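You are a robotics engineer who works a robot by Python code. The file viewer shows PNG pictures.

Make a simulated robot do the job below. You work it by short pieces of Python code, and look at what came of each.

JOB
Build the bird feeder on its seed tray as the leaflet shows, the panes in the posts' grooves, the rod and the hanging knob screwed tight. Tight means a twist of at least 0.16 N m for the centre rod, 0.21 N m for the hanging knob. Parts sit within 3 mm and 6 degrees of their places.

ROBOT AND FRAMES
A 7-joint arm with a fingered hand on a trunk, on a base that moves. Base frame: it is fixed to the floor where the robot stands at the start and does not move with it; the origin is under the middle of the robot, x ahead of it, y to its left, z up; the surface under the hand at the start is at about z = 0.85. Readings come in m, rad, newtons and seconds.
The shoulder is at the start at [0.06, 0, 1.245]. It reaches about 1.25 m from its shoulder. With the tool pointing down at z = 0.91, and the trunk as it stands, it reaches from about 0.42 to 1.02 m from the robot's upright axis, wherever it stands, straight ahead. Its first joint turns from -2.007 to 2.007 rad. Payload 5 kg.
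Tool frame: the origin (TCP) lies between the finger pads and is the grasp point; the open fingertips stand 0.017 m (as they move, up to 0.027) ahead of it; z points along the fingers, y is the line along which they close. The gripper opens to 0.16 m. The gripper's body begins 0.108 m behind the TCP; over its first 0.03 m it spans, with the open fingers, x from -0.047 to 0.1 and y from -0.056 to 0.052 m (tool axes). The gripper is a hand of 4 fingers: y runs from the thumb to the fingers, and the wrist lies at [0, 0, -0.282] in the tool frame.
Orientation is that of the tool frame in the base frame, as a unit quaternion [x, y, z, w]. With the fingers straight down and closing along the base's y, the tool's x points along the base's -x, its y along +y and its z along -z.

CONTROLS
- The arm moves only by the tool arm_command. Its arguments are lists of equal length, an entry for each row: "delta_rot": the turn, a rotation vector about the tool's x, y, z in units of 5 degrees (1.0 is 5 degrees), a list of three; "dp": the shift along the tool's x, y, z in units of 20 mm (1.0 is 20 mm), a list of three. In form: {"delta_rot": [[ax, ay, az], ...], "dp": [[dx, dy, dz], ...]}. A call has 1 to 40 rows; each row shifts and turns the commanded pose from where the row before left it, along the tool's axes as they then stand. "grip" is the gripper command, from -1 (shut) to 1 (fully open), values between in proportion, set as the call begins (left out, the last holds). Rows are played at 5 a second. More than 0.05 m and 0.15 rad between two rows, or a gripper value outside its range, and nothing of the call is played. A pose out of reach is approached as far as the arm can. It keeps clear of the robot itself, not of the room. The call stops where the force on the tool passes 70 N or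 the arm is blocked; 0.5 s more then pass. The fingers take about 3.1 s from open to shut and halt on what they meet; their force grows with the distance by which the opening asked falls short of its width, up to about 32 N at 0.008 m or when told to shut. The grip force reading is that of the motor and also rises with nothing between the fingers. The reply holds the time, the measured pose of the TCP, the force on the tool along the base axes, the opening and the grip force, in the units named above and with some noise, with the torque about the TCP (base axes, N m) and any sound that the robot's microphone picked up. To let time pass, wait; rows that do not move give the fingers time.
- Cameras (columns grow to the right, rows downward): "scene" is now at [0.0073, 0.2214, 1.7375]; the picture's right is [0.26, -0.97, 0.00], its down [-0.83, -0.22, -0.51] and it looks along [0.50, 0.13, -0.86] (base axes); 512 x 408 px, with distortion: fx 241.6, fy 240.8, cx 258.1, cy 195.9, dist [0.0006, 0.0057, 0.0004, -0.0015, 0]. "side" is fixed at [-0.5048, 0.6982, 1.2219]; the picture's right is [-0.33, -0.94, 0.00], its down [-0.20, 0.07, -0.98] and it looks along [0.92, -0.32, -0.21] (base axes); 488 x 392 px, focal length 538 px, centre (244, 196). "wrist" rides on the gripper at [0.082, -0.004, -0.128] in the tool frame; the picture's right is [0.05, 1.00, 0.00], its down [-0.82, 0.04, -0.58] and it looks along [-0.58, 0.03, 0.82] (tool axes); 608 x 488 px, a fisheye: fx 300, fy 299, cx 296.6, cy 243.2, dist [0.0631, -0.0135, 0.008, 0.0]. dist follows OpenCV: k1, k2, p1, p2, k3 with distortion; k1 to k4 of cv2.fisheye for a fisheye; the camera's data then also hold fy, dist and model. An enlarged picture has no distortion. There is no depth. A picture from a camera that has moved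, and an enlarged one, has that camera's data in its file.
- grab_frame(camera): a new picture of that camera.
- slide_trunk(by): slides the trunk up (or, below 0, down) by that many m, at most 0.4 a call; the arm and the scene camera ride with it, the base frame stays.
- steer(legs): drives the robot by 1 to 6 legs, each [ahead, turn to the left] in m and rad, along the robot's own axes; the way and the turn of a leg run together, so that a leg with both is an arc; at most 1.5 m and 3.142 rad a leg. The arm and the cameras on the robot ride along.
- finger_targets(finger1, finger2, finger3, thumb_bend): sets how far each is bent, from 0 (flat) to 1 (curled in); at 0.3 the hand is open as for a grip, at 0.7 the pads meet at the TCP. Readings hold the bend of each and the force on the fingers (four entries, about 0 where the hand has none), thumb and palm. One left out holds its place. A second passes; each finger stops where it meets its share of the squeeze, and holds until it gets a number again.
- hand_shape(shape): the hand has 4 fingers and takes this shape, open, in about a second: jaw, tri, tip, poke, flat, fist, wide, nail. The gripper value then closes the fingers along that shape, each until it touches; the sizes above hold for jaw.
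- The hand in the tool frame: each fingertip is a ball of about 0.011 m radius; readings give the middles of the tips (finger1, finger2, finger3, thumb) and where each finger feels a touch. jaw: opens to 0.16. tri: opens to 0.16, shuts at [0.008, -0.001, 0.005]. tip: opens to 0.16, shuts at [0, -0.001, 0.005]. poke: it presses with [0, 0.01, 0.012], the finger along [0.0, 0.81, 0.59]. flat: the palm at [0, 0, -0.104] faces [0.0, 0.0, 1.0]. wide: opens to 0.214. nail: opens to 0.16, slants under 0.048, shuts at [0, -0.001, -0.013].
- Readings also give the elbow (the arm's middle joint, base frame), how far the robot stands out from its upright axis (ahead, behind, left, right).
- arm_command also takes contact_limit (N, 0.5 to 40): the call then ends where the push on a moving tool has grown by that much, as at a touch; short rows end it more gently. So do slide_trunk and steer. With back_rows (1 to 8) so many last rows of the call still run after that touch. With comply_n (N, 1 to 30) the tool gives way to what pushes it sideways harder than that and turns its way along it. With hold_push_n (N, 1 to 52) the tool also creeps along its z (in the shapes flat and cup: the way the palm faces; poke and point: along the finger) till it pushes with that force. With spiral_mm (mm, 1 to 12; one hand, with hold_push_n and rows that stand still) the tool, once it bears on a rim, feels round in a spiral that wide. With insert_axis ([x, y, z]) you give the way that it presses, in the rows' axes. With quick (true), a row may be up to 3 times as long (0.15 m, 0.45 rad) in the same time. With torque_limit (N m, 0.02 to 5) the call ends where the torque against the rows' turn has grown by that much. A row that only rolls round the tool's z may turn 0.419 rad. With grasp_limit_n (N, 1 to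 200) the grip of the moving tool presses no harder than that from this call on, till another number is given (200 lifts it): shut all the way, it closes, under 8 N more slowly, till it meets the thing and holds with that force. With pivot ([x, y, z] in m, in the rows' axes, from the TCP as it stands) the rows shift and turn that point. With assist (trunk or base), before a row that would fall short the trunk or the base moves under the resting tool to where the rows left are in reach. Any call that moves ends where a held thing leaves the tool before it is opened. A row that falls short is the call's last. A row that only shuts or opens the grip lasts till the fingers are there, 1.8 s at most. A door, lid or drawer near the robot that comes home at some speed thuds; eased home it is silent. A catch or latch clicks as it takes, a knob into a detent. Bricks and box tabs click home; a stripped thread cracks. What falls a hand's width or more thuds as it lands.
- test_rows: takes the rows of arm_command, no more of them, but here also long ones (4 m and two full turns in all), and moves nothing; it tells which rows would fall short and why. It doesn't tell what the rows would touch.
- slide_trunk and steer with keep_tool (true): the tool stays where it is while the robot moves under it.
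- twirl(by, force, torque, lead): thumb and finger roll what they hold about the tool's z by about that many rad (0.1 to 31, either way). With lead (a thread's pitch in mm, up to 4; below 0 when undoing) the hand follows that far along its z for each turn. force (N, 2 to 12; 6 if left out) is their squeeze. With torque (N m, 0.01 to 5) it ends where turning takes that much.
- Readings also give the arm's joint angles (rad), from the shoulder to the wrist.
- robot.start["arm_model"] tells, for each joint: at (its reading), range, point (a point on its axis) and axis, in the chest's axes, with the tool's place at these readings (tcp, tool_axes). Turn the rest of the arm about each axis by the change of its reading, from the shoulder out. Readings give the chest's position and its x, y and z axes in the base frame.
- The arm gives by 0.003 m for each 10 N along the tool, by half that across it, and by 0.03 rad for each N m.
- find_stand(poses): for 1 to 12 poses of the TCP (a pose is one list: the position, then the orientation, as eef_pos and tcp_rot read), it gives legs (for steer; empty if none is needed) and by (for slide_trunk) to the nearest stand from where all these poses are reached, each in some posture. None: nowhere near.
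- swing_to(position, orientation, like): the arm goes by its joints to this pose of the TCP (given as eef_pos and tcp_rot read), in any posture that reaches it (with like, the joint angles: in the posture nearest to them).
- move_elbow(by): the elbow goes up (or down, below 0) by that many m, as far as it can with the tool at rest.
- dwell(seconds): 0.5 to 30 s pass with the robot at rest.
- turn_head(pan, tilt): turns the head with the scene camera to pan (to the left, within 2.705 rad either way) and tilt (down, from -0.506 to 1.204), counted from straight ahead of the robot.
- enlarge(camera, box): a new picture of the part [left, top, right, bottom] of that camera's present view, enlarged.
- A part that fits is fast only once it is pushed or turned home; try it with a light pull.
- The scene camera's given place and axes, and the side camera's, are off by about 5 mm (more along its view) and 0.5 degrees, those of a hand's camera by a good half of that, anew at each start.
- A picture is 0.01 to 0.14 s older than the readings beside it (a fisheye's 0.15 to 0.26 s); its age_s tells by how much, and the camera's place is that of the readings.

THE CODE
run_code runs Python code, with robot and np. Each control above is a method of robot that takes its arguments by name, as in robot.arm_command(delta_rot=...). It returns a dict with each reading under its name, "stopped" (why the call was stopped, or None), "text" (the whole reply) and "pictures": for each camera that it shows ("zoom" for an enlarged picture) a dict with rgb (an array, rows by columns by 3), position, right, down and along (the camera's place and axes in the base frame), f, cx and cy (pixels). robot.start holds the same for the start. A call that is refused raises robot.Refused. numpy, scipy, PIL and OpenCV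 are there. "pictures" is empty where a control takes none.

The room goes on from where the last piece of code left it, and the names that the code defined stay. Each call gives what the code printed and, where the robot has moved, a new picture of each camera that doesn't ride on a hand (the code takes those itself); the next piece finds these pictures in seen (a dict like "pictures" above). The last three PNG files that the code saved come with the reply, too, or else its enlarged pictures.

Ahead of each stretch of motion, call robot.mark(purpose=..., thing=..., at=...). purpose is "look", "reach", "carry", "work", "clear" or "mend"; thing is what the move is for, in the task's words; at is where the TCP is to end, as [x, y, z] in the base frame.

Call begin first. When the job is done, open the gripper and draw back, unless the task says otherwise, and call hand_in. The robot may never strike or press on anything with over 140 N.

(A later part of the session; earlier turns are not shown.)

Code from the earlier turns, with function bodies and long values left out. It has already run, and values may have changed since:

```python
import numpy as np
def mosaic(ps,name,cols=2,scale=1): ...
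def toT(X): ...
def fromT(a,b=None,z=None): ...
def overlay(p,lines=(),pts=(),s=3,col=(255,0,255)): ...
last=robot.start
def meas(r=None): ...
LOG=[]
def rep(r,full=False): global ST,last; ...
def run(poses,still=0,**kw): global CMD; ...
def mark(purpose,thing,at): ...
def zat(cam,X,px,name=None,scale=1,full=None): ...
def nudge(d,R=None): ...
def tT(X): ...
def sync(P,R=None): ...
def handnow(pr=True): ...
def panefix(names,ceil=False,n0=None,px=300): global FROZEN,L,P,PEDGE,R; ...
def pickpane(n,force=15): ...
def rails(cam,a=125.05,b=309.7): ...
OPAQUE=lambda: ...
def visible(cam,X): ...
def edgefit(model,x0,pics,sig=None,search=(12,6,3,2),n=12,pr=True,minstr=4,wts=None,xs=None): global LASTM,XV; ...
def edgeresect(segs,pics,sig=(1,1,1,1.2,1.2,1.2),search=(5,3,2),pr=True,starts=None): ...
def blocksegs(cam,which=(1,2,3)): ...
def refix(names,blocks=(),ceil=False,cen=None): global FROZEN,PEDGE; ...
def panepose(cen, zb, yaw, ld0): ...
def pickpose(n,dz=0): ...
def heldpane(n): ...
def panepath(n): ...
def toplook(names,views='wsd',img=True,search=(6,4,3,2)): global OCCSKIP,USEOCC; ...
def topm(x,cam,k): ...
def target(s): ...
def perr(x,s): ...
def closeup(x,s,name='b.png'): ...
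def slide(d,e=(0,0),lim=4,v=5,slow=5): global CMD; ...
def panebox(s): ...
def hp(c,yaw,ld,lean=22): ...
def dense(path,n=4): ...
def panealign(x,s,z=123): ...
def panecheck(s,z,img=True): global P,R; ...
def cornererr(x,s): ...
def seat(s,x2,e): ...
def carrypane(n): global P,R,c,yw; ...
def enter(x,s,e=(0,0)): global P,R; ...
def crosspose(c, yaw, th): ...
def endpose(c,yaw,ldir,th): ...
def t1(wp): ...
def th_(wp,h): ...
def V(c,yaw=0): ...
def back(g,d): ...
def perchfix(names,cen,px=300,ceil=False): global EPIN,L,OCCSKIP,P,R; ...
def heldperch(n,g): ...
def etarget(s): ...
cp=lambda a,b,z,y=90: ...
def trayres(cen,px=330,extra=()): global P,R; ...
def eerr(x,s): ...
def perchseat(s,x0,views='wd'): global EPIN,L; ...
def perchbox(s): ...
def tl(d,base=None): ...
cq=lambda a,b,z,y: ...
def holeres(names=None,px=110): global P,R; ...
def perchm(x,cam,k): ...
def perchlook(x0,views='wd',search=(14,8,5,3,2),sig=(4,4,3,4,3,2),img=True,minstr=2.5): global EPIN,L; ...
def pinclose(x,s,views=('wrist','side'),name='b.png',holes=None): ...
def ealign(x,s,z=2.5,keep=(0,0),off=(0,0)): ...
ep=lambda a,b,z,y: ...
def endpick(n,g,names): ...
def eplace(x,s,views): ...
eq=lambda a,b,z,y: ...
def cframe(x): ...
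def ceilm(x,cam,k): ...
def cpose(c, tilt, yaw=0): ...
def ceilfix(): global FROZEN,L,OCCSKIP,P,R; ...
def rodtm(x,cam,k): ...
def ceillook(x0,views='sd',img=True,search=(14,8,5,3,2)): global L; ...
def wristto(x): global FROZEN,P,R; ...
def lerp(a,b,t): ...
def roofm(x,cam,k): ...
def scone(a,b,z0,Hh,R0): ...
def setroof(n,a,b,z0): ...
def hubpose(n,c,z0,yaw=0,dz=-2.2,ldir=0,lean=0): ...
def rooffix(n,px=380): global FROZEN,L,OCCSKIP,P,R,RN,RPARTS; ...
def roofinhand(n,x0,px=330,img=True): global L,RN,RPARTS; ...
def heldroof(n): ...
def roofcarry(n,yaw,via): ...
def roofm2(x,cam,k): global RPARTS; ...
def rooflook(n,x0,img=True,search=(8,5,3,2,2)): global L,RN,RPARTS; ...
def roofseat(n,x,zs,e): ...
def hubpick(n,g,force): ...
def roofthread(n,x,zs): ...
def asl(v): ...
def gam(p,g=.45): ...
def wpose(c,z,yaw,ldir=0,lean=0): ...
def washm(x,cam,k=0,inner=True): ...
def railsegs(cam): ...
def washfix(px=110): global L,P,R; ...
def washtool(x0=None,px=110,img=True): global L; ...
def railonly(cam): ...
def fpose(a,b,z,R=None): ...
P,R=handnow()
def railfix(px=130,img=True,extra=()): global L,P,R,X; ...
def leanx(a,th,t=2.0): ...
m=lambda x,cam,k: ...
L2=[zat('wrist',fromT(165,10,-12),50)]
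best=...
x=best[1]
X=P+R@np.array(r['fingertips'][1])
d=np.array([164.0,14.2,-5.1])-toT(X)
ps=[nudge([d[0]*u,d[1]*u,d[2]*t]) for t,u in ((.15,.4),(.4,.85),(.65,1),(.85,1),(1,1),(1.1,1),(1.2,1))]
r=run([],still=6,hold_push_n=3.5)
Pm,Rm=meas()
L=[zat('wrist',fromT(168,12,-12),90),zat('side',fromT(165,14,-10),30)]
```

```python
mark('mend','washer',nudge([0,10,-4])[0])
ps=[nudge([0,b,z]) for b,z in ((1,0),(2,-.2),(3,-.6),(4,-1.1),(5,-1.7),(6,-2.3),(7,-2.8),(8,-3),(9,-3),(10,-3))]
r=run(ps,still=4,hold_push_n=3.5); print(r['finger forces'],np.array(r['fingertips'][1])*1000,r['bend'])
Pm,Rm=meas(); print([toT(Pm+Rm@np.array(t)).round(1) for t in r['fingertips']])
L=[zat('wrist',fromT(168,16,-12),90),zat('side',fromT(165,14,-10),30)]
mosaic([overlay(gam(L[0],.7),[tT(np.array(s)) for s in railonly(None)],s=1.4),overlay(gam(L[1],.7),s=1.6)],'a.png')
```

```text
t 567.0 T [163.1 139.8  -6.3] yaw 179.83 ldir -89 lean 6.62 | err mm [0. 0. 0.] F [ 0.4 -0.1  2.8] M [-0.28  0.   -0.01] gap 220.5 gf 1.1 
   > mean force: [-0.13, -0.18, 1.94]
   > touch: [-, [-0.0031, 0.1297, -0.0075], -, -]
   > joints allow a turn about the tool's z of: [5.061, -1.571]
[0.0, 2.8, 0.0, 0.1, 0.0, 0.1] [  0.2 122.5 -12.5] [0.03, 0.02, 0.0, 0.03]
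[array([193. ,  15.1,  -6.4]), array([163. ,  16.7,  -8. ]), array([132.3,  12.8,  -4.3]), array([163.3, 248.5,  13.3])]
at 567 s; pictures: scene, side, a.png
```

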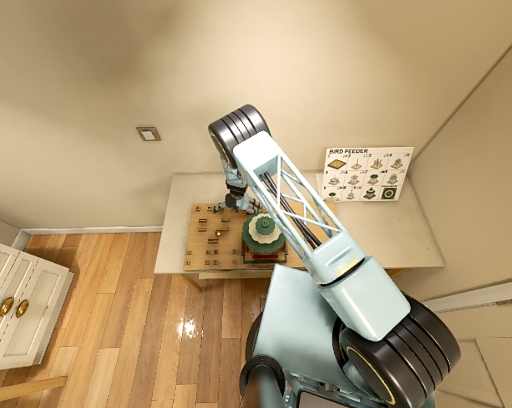

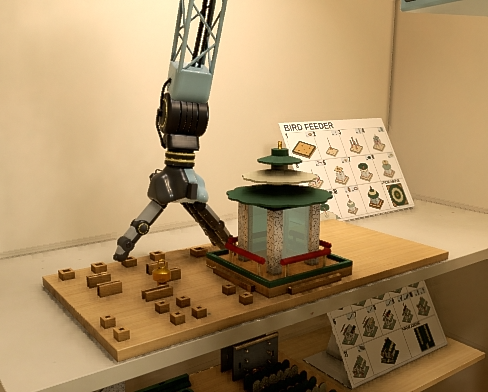

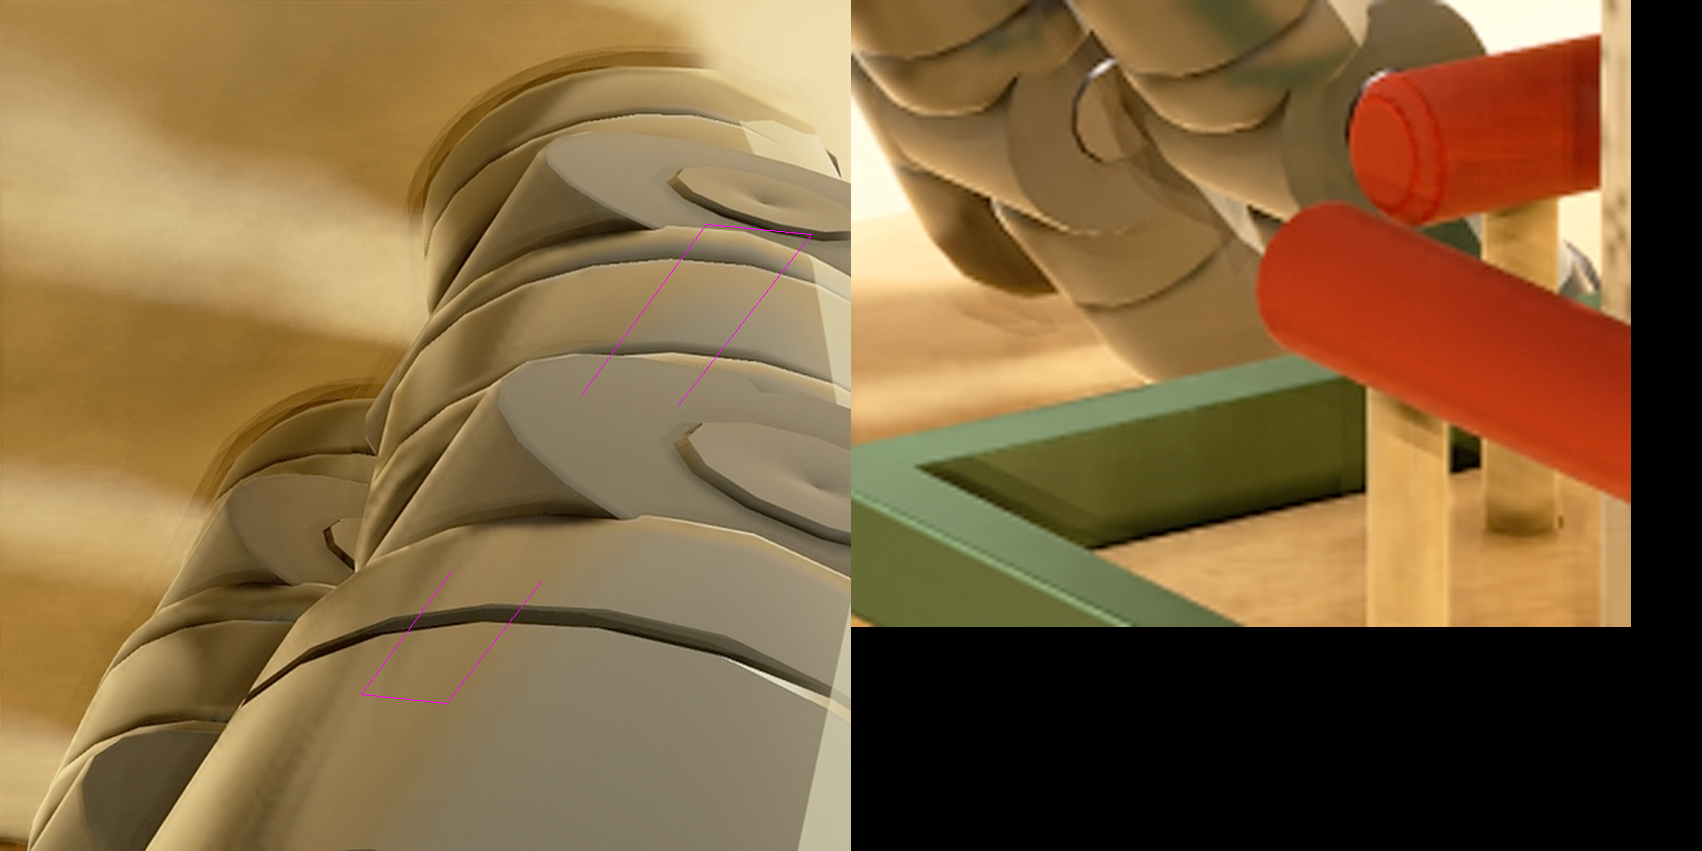

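```python
mark('look','washer',nudge([0,-16,26])[0])
r=run([nudge([0,1,4]),nudge([0,1,12]),nudge([0,-5,21]),nudge([0,-12,25]),nudge([0,-16,26])],still=4)
railfix(110)
```

```text
t 569.0 T [163.9 124.9  19.6] yaw -179.94 ldir -89 lean 7.09 | err mm [ 0.8  1.1 -0.1] F [-0.9  0.5  0.1] M [-0.03 -0.01 -0.01] gap 220.5 gf 0.0 
   > mean force: [-0.26, 0.16, 0.0]
   > joints allow a turn about the tool's z of: [5.061, -1.571]
fit [ 0.66 -1.38 -2.63  0.03 -0.01 -0.  ] sd [0.36 0.68 0.96 0.5  0.5  0.5 ] n [59] med px 0.36 inl 39
  true hand [165.04 123.72  17.4 ] yaw 179.95 ldir -89 lean 7.04 | cam-read [164.37 125.1   20.03] | cmd [163.11 123.81  19.71] yaw 179.83 ldir -89 lean 6.62
pad centre [165.4425   3.0022  11.7517]
at 569 s; pictures: scene, side, a.png
```

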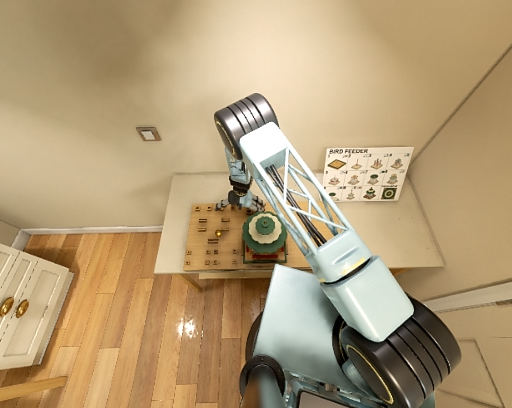

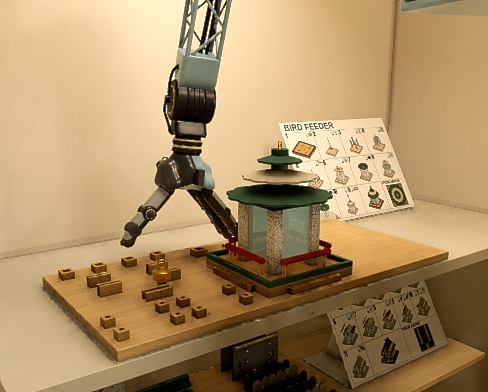

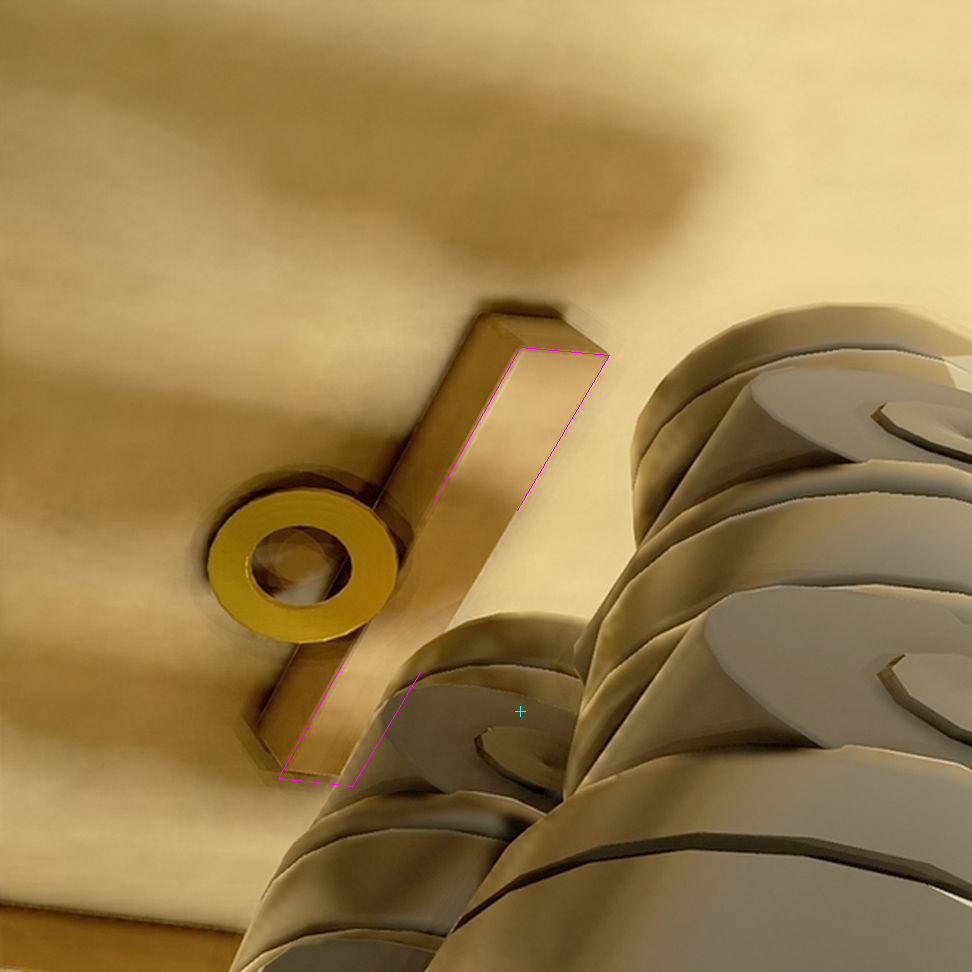

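```python
def railfull(cam):
    S=railonly(cam); zb=-18.3
    return S+[(np.array([190,3.8,zb]),np.array([190,-3.8,zb])),(np.array([190,3.8,zb]),np.array([176,3.8,zb])),(np.array([140,3.8,zb]),np.array([152,3.8,zb]))]
L=[zat('wrist',fromT(166,6,-12),90)]
edgeresect(railfull,L,sig=(2,2,1.5,.5,.5,.5),search=(14,10,6,4,3,2),starts=[(0,0,0),(0,1,0),(0,-1,0),(-1,-1,0),(1,1,0),(2,0,2)]); P,R=handnow()
def leany(a,bl,th,yaw=0,t=2.0):
    s,c=np.sin(np.radians(th)),np.cos(np.radians(th))
    return np.array([a,bl-8*c+t*s,-18.3+8*s+t*c,0,th,0])
m=lambda x,cam,k:washm(leany(*x),cam)
L2=[zat('wrist',fromT(165,10,-12),45)]
best=None
for th in (20,25,30):
    x=edgefit(m,[164,18,th],L2,sig=[5,5,20],search=(20,14,9,5,3),n=3)
    if best is None or LASTM[1]>best[0]: best=(LASTM[1],x)
x=best[1]; print(leany(*x))
mosaic([overlay(gam(L2[0],.7),[tT(np.array(s)) for s in railfull(None)+washm(leany(*x),None)],s=1.4),overlay(gam(L[0],.7),[tT(np.array(s)) for s in railfull(None)],s=1.4)],'a.png')
print(np.array(last['fingertips'])*1000,last['bend'])
```

```text
fit [ 1.67  0.75  0.08  0.03 -0.14 -0.18] sd [0.11 0.16 0.22 0.5  0.48 0.48] n [85] med px 0.26 inl 61
  true hand [166.05 125.85  20.1 ] yaw 179.94 ldir -89 lean 7.04 | cam-read [164.37 125.1   20.03] | cmd [163.11 123.81  19.71] yaw 179.83 ldir -89 lean 6.62
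fit [164.74  16.63  40.94] sd [0.06 0.08 0.97] n [82] med px 0.63 inl 39
fit [164.74  16.64  40.88] sd [0.05 0.08 0.98] n [82] med px 0.62 inl 40
fit [164.75  16.63  40.98] sd [0.05 0.08 0.95] n [82] med px 0.62 inl 40
[164.7416  11.8995 -11.5519   0.      40.8813   0.    ]
[[  30.2  123.8  -14.3]
 [   0.5  120.5   -9.2]
 [ -30.5  126.   -16.6]
 [  -0.2 -110.2   -6.9]] [0.03, 0.05, 0.0, 0.03]
at 569 s; pictures: a.png
```

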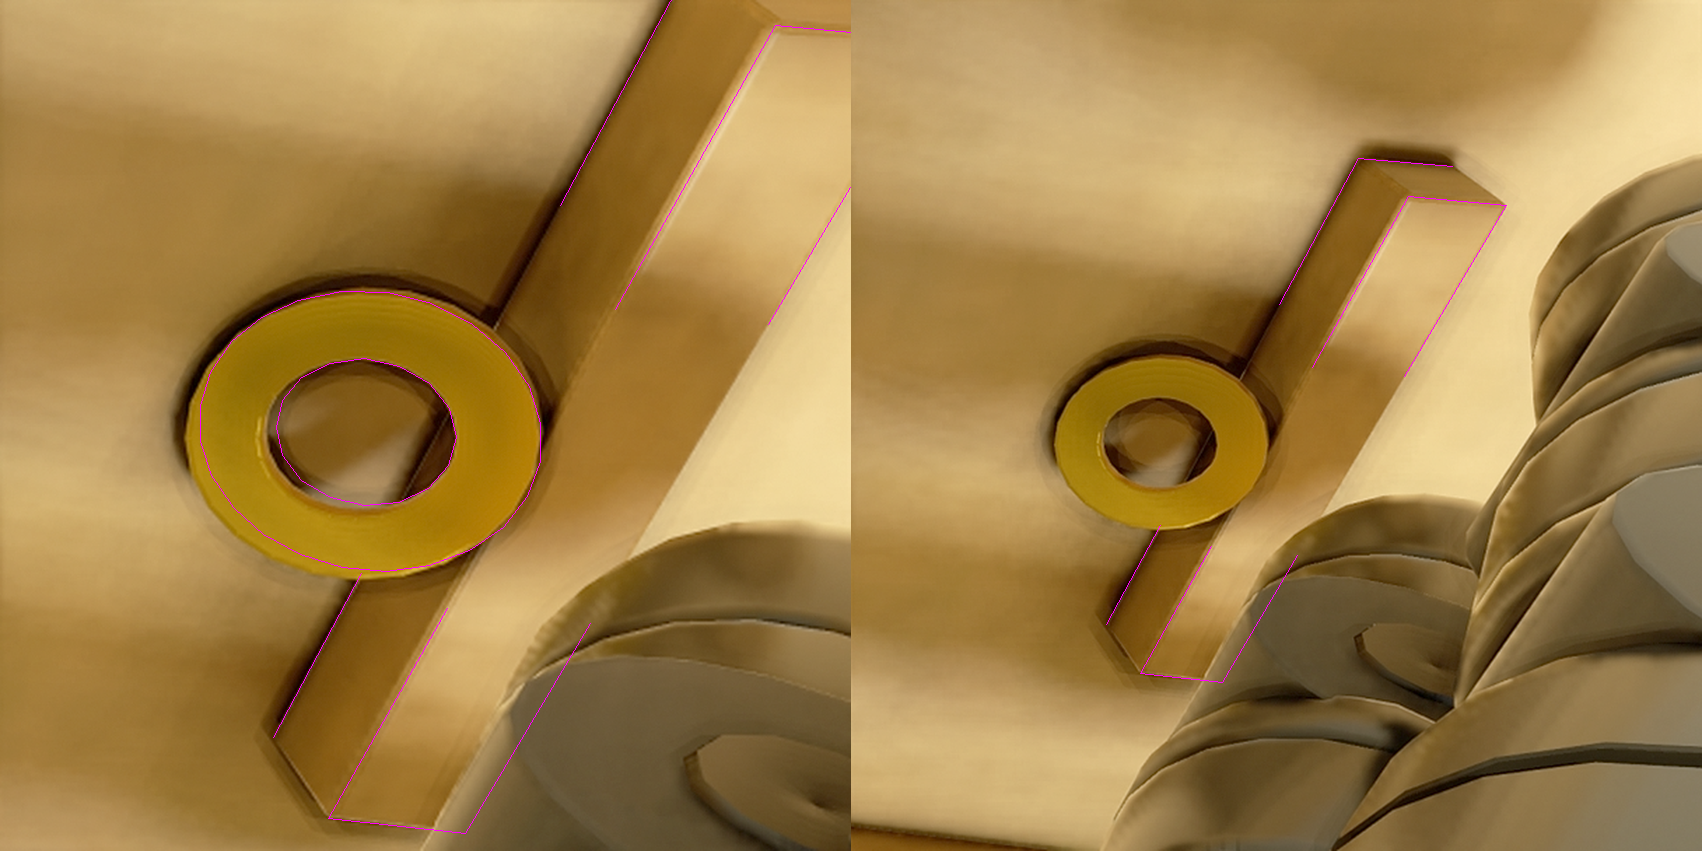

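```python
X=P+R@np.array(last['fingertips'][1]); sync(P)
d=np.array([164.3,14.0,-4.0])-toT(X); print(toT(X),d)
mark('mend','washer',nudge(d+[0,16,-4])[0])
ps=[nudge([d[0]*u,d[1]*u,d[2]*t]) for t,u in ((.15,.4),(.4,.85),(.65,1),(.85,1),(.95,1),(1.05,1),(1.15,1),(1.25,1))]
r=run(ps,contact_limit=2.5)
def st():
    r=last; Pm,Rm=meas(); print('   ',r['finger forces'],np.array(r['fingertips'][1])*1000,[toT(Pm+Rm@np.array(t)).round(1) for t in r['fingertips'][:3]])
st()
ps=[nudge([0,0,-.4]),nudge([0,.5,-.8])]+[nudge([0,b,-.8-min(b,8)*.25]) for b in np.arange(1.5,16.6,1.0)]
r=run(ps,still=2,hold_push_n=3.5); st()
L=[zat('wrist',fromT(168,22,-12),90),zat('side',fromT(165,20,-10),30)]
mosaic([overlay(gam(L[0],.7),[tT(np.array(s)) for s in railonly(None)],s=1.4),overlay(gam(L[1],.7),s=1.6)],'a.png')
```

```text
[166.4276   5.1297  14.4592] [ -2.1276   8.8703 -18.4592]
t 571.4 T [161.6 134.   -1. ] yaw 179.83 ldir -90 lean 6.73 | err mm [0. 0. 0.] F [-0.   0.6  1.1] M [-0.16 -0.01 -0.03] gap 220.5 gf 0.8 STOP: stopped in row 8: the force on the tool changed by as much as was asked; the commanded pose now lies on the row's line, as far along as the tool got
   > touch: [-, [0.0001, 0.1252, -0.0041], -, -]
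   > joints allow a turn about the tool's z of: [5.061, -1.571]
   > stopped in row 8: the force on the tool changed by as much as was asked; the commanded pose now lies on the row's line, as far along as the tool got
    [0.0, 1.6, 0.1, 0.0, 0.0, 0.0] [  0.3 118.   -9.3] [array([191.4,   9.3,  -1.3]), array([161.6,  15.7,  -5.6]), array([130.7,   7. ,   0.8])]
t 575.5 T [161.1 150.6  -8.5] yaw -179.94 ldir -89 lean 6.50 | err mm [0. 0. 0.] F [-0.5 -1.   2.4] M [-0.3   0.02 -0.01] gap 220.5 gf 1.9 
   > mean force: [-0.09, -0.77, 1.66]
   > touch: [-, [0.0005, 0.1231, -0.0031], -, -]
   > joints allow a turn about the tool's z of: [5.061, -1.571]
    [0.1, 2.3, 0.0, 0.1, 0.1, 0.0] [ -0.3 122.4 -12.3] [array([191.4,  26. ,  -8.3]), array([160.9,  27.6, -10.1]), array([130.8,  23.5,  -6.2])]
at 576 s; pictures: scene, side, a.png
```

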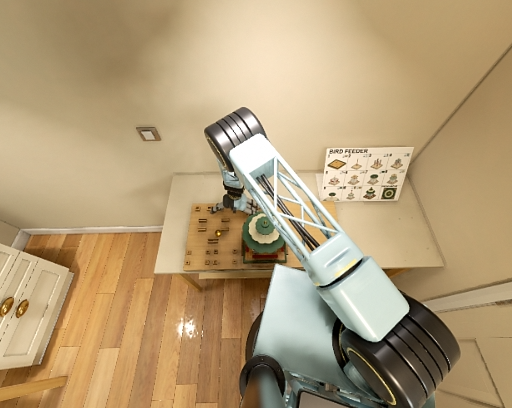

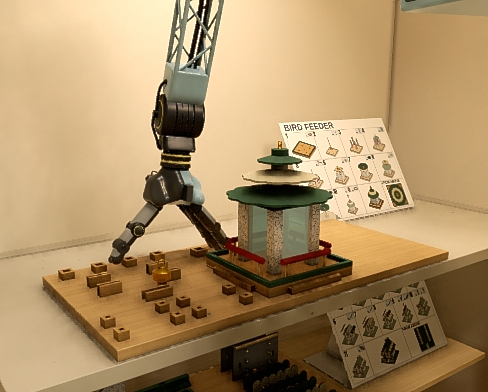

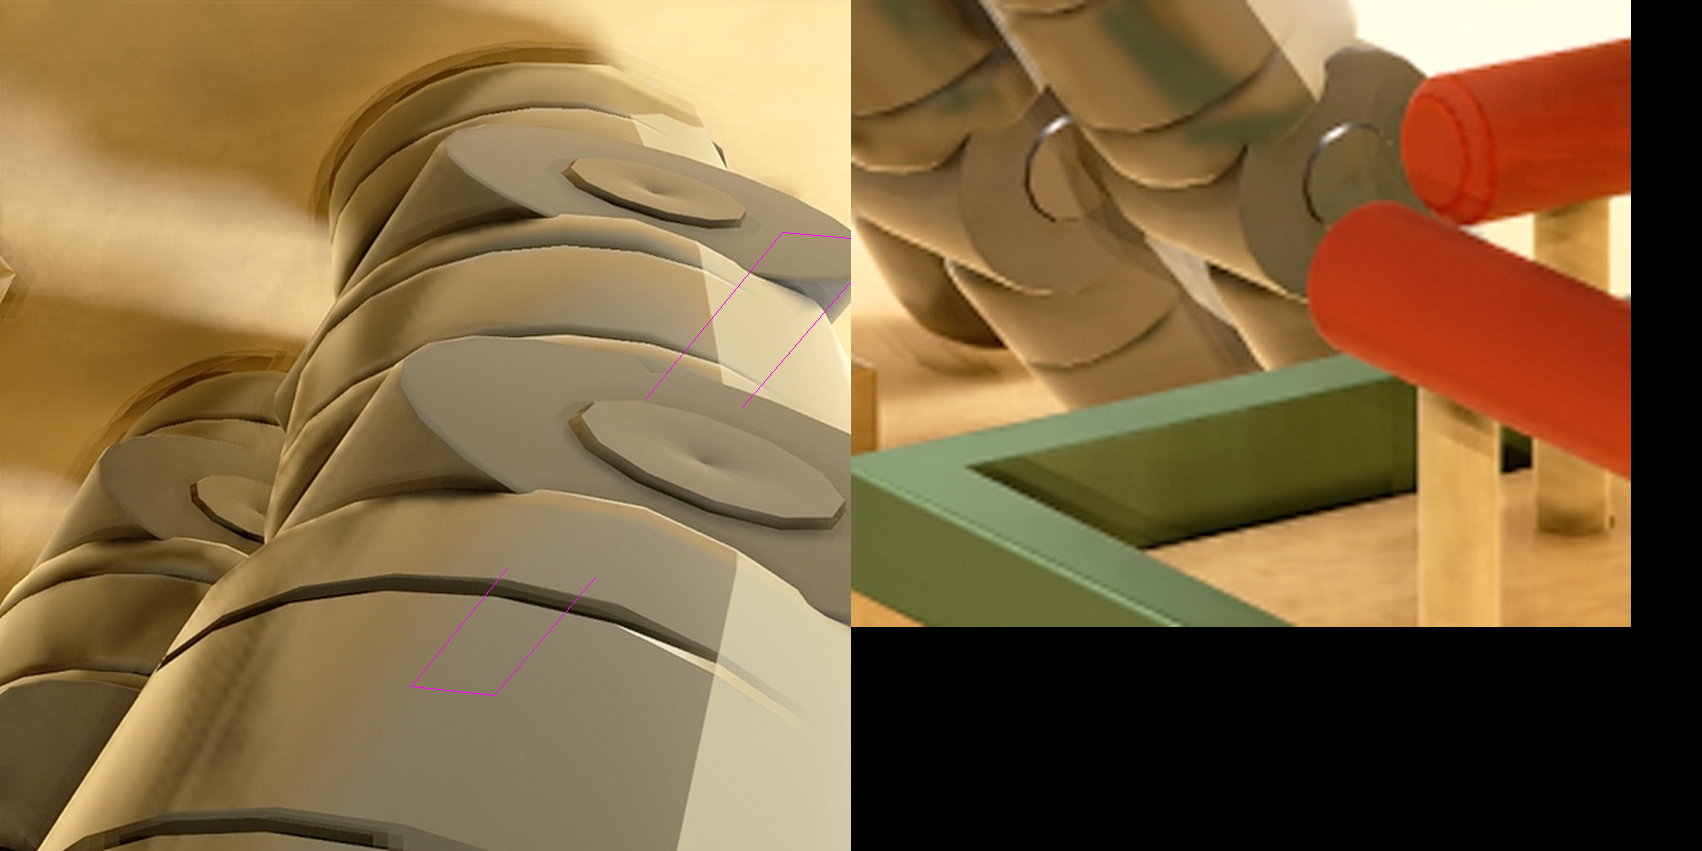

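```python
Pc,Rc=handnow(); X=toT(Pc+Rc@np.array(last['fingertips'][1])); print(X)
L=[zat('wrist',fromT(*X),70),zat('scene',fromT(165,25,-16),22)]
S=washm([X[0],X[1],-16.3,0,0,0],None)
mosaic([overlay(gam(L[0],.7),[tT(np.array(s)) for s in S],pts=[tT(X)],s=1.4),overlay(gam(L[1],.7),[tT(np.array(s)) for s in S],s=1.6)],'a.png')
```

```text
true hand [161.73 151.82  -8.1 ] yaw -179.97 ldir -89 lean 6.60 | cam-read [161.73 151.82  -8.1 ] | cmd [161.11 150.63  -8.49] yaw -179.94 ldir -89 lean 6.50
[161.4959  28.8215  -9.9426]
at 576 s; pictures: a.png
```

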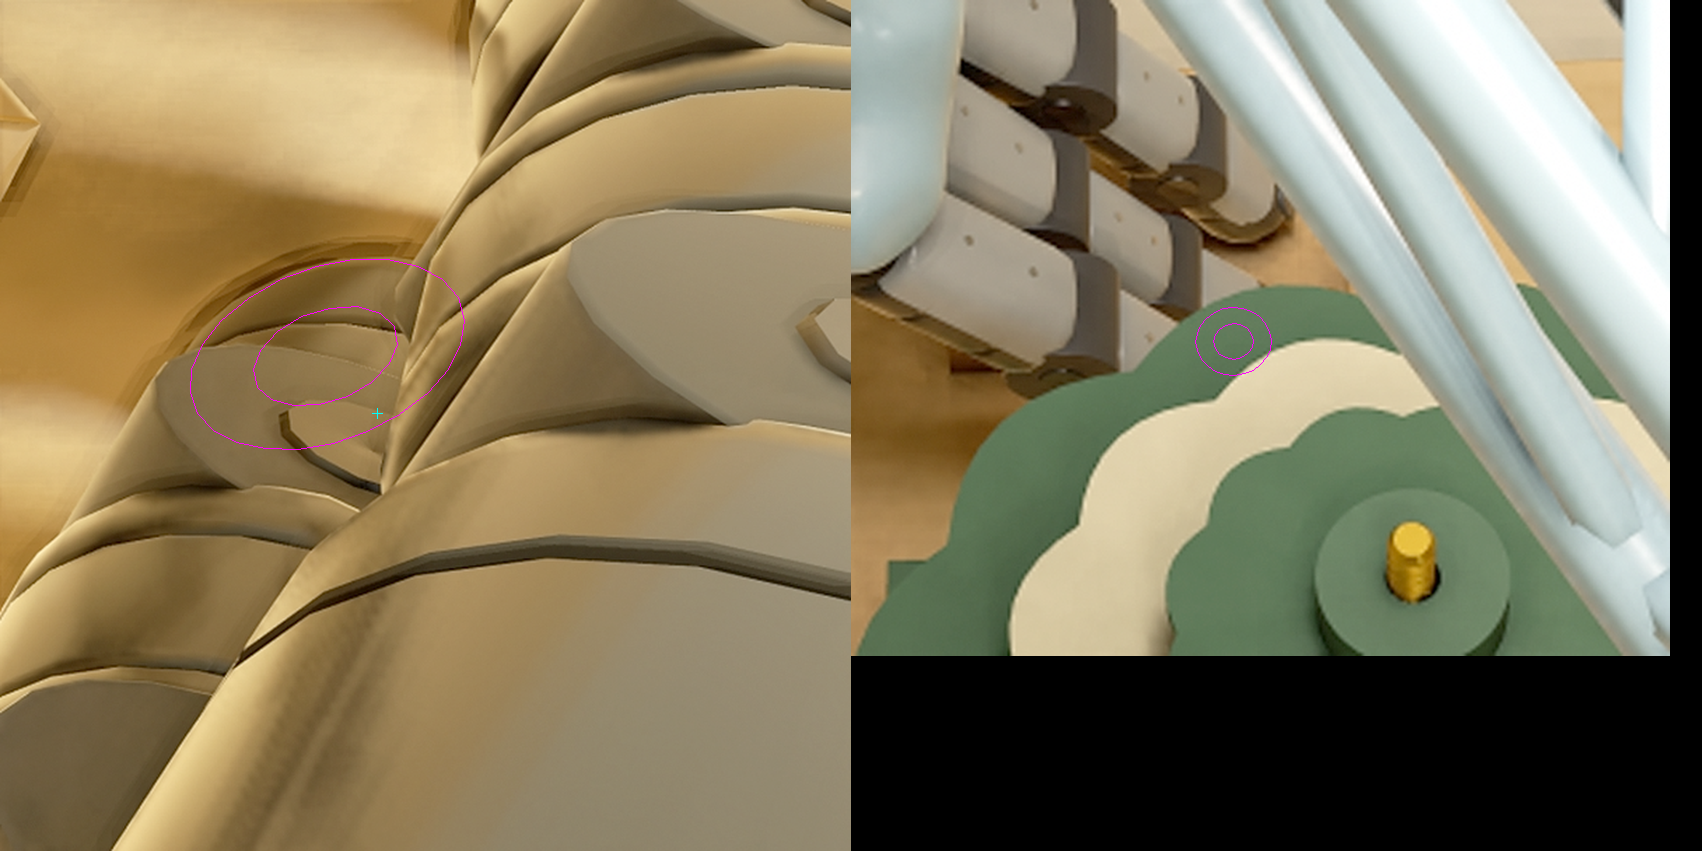

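```python
mark('look','washer',nudge([0,-3,11])[0])
r=run([nudge([0,-1,3]),nudge([0,-3,8]),nudge([0,-4,12])],still=3); st()
L=[zat('wrist',fromT(164,22,-14),90)]
overlay(gam(L[0],.7),[tT(np.array(s)) for s in railonly(None)],s=1.5).save('a.png')
```

```text
t 576.8 T [161.8 147.8   3.3] yaw 179.94 ldir -90 lean 7.07 | err mm [ 0.7  1.2 -0.2] F [0.6 0.5 0.6] M [ 0.01 -0.02  0.02] gap 220.5 gf 0.0 
   > mean force: [0.11, -0.24, -0.27]
   > joints allow a turn about the tool's z of: [5.061, -1.571]
    [0.1, 0.0, 0.1, 0.0, 0.0, 0.0] [ -0.8 120.2 -10.8] [array([191.9,  23.2,   2.3]), array([160.9,  27.2,  -0.8]), array([131.2,  20.7,   4.3])]
at 577 s; pictures: scene, side, a.png
```

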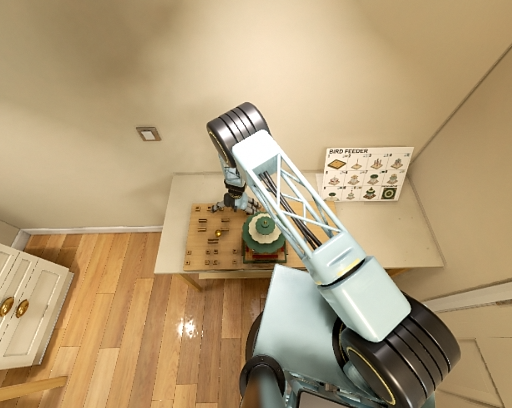

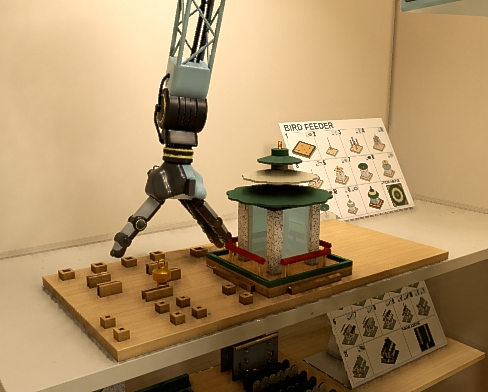

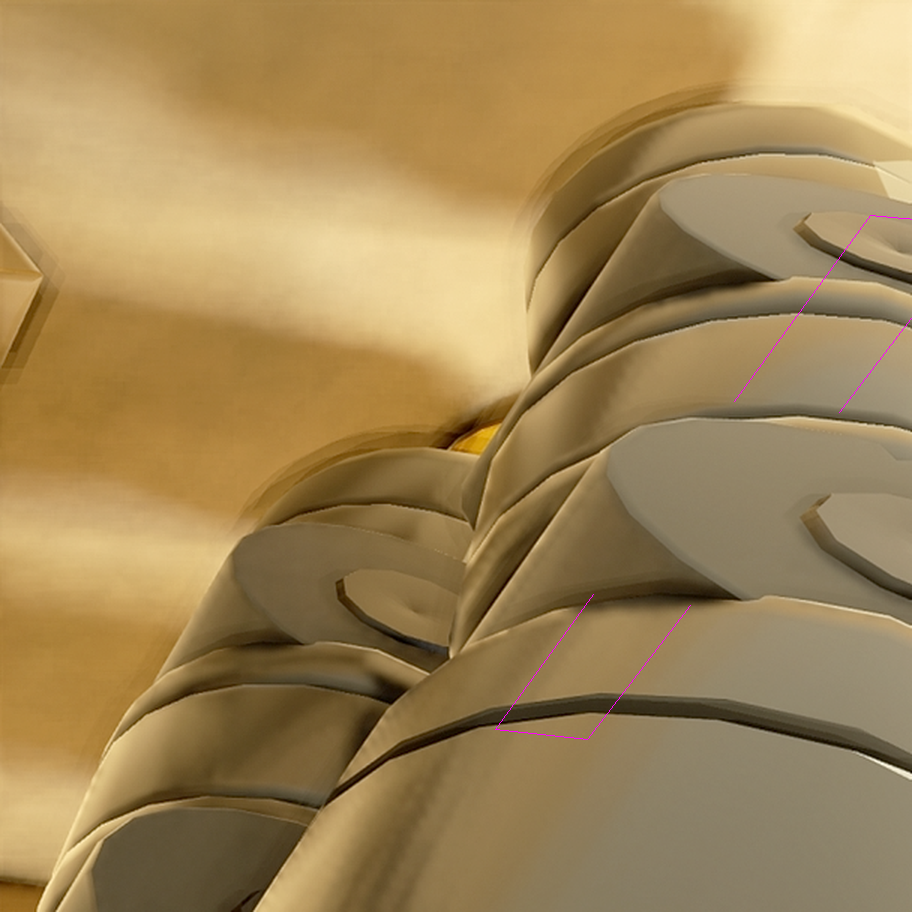

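```python
L=[zat('wrist',fromT(166,16,-14),36)]
off=np.array([-1.7,-.5,0])
ims=[]
for x in ([164.5,12.2,-16.3,0,0,0],leany(164.5,18.25,27)):
    x=np.array(x,float); x[:3]+=off
    ims.append(overlay(gam(L[0],.7),[tT(np.array(s)) for s in washm(x,None)],s=1.2))
mosaic(ims,'a.png')
print([ (round(l['t']),l['finger forces']) for l in LOG[-6:]])
```

```text
[(564, [0.0, 3.7, 0.1, 0.0, 0.1, 0.0]), (567, [0.0, 2.8, 0.0, 0.1, 0.0, 0.1]), (569, [0.1, 0.1, 0.1, 0.0, 0.0, 0.0]), (571, [0.0, 1.6, 0.1, 0.0, 0.0, 0.0]), (576, [0.1, 2.3, 0.0, 0.1, 0.1, 0.0]), (577, [0.1, 0.0, 0.1, 0.0, 0.0, 0.0])]
at 577 s; pictures: a.png
```

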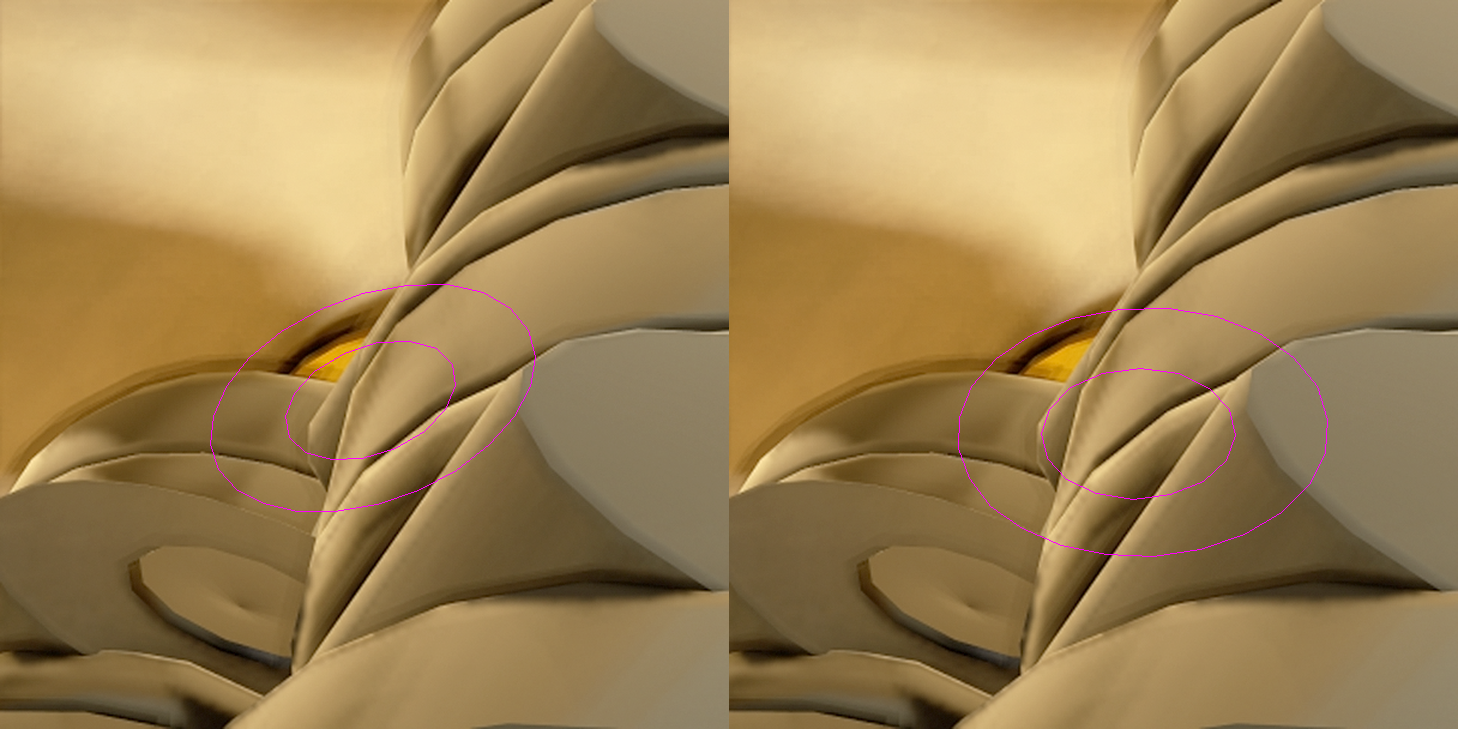

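```python
mark('mend','washer',nudge([1,-21,12])[0])
r=run([nudge([0,-3,5]),nudge([.5,-11,10]),nudge([1,-18,12]),nudge([1,-21,12])],still=4); st()
def washlook():
    global L,P,R,X
    L=[zat('wrist',fromT(166,6,-12),90)]
    edgeresect(railfull,L,sig=(2,2,1.5,.5,.5,.5),search=(14,10,6,4,3,2),starts=[(0,0,0),(0,1,0),(0,-1,0),(-1,-1,0),(1,1,0),(2,0,2),(2,1,0)]); P,R=handnow()
    X=P+R@np.array(last['fingertips'][1]); print('pad',toT(X))
    L2=[zat('wrist',fromT(165,10,-12),45)]
    def pose(a,th): return leany(a,4+min(16*np.cos(np.radians(th)),7.9/np.tan(np.radians(th))),th)
    m=lambda x,cam,k:washm(pose(*x),cam); best=None
    for th in (5,15,22,28,34,40):
        x=edgefit(m,[164,th],L2,sig=[5,20],search=(20,14,9,5,3),n=3,pr=False)
        if best is None or LASTM[1]>best[0]: best=(LASTM[1],x)
    print(best,pose(*best[1]))
    mosaic([overlay(gam(L2[0],.7),[tT(np.array(s)) for s in railfull(None)+washm(pose(*best[1]),None)],s=1.4),overlay(gam(L[0],.7),[tT(np.array(s)) for s in railfull(None)],pts=[X],s=1.4)],'a.png')
washlook()
```

```text
t 578.5 T [163.3 125.5  16.6] yaw 179.94 ldir -90 lean 7.07 | err mm [ 1.2 -0.2  1.1] F [-0.1  0.1  0.1] M [ 0.   -0.06  0.02] gap 220.5 gf 0.0 
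   > mean force: [0.1, -0.21, -0.25]
   > joints allow a turn about the tool's z of: [5.061, -1.571]
    [0.0, 0.0, 0.0, 0.2, 0.0, 0.0] [ -0.8 120.2 -10.8] [array([193.4,   0.8,  15.6]), array([162.4,   4.8,  12.5]), array([132.7,  -1.6,  17.6])]
fit [ 0.71 -1.05 -1.42 -0.07  0.09  0.11] sd [0.18 0.33 0.45 0.5  0.49 0.49] n [85] med px 0.39 inl 60
  true hand [163.19 124.94  13.59] yaw -179.93 ldir -89 lean 7.07 | cam-read [162.48 125.98  15.01] | cmd [162.11 125.63  15.51] yaw -179.94 ldir -89 lean 6.50
pad [162.5544   4.3216   9.5205]
(np.int64(25), array([164.7442,  33.9875])) [164.7442  10.2025 -12.1696   0.      33.9875   0.    ]
at 579 s; pictures: scene, side, a.png
```

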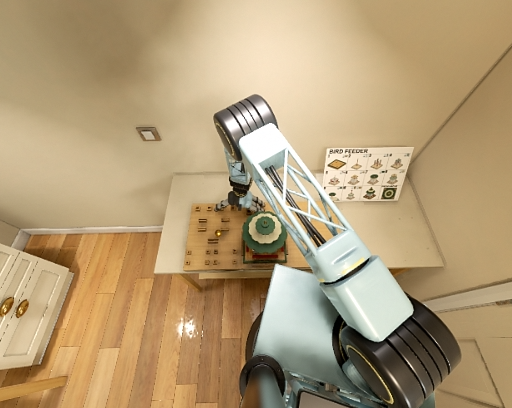

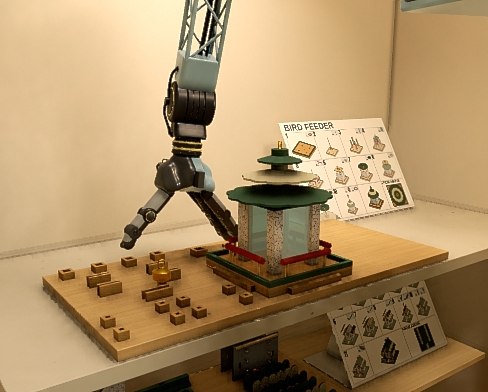

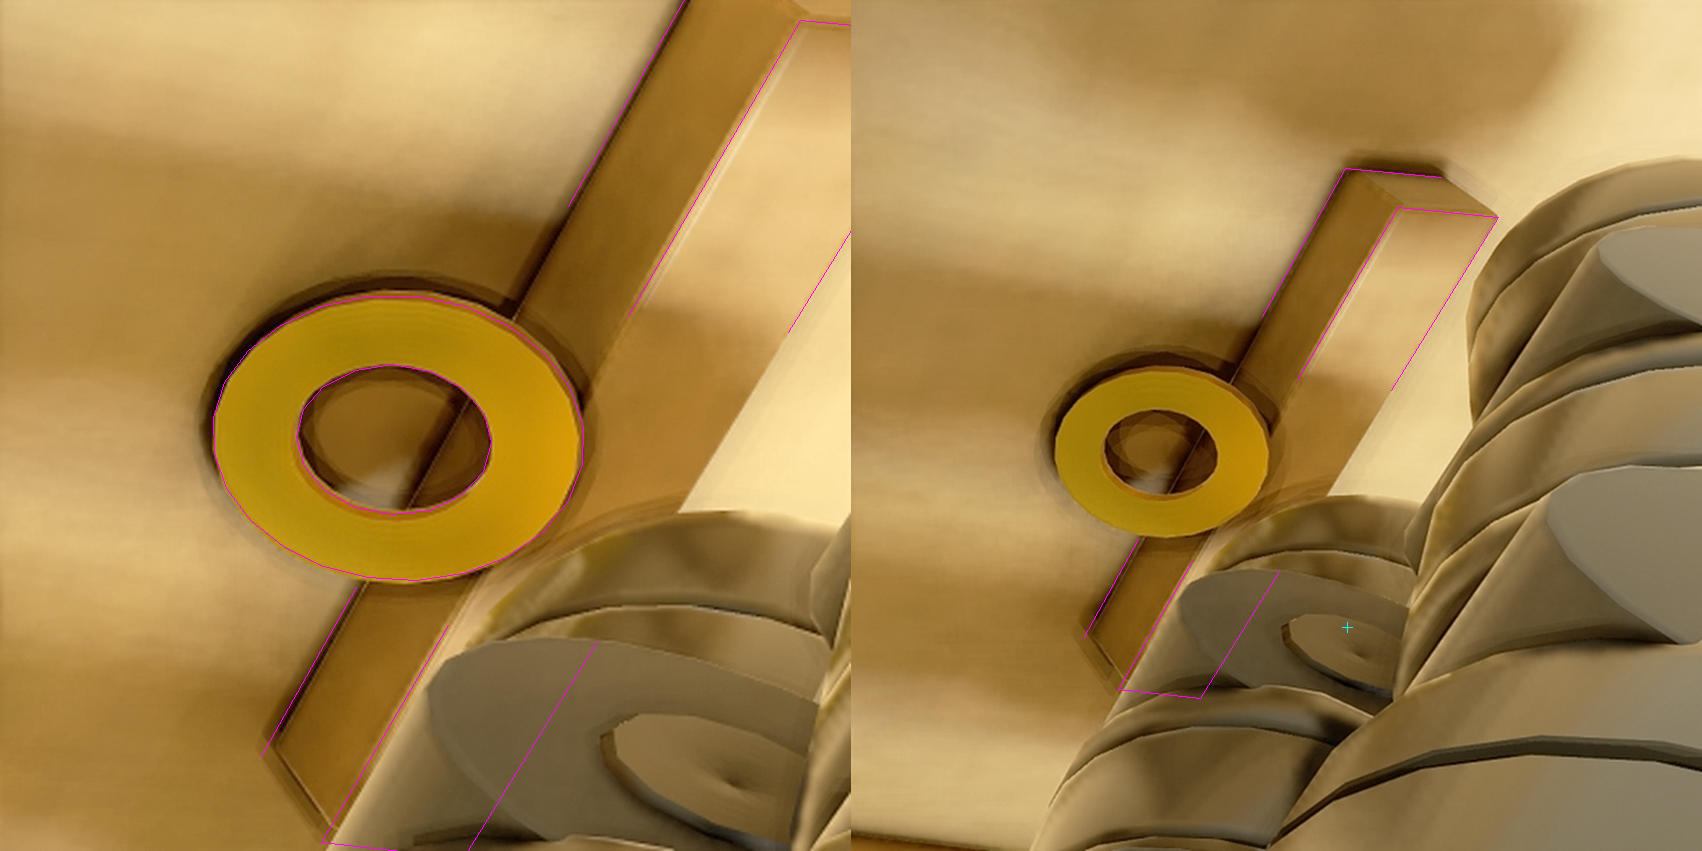

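```python
mark('mend','washer',nudge([.5,6,-18])[0])
ps=[nudge([.5*u,-6.5*u,z]) for u,z in ((.4,-2),(.9,-5),(1,-8),(1,-10.5),(1,-12),(1,-13.5),(1,-15),(1,-16.5),(1,-18))]
r=run(ps,contact_limit=2.0); st()
ps=[nudge([0,b,z]) for b,z in ((1,-.4),(2.5,-.6),(4,-.6),(5.5,-.6),(7,-.7),(8.5,-1),(10,-1.5),(11,-2),(12,-2.5))]
r=run(ps,still=2,hold_push_n=2.5); st()
L=[zat('wrist',fromT(166,12,-14),70),zat('side',fromT(165,14,-10),30)]
mosaic([overlay(gam(L[0],.7),[tT(np.array(s)) for s in railfull(None)],s=1.4),overlay(gam(L[1],.7),s=1.6)],'a.png')
```

```text
t 580.6 T [162.8 120.    1.7] yaw 179.94 ldir -90 lean 7.07 | err mm [0. 0. 0.] F [0.3 0.6 0.3] M [-0.03  0.04 -0.03] gap 220.5 gf 0.2 STOP: stopped in row 8: the force on the tool changed by as much as was asked; the commanded pose now lies on the row's line, as far along as the tool got
   > joints allow a turn about the tool's z of: [5.061, -1.571]
   > stopped in row 8: the force on the tool changed by as much as was asked; the commanded pose now lies on the row's line, as far along as the tool got
    [0.1, 0.0, 0.1, 0.0, 0.0, 0.1] [  0.2 122.9 -13.5] [array([192.8,  -4.7,   0.7]), array([162.8,  -3.6,  -0. ]), array([132.1,  -7.1,   2.7])]
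t 583.1 T [164.4 131.6  -1.4] yaw 179.94 ldir -89 lean 6.73 | err mm [0. 0. 0.] F [ 1.4 -0.3  0.6] M [-0.2 -0.   0. ] gap 220.6 gf 0.8 
   > mean force: [0.33, 0.14, 2.33]
   > touch: [-, [0.0001, 0.1276, -0.0067], -, -]
   > joints allow a turn about the tool's z of: [5.061, -1.571]
    [0.1, 1.2, 0.1, 0.0, 0.1, 0.0] [ -0.3 123.5 -13.8] [array([194.5,   6.9,  -1.7]), array([164. ,   7.3,  -2.2]), array([133.8,   4.5,   0.4])]
at 583 s; pictures: scene, side, a.png
```

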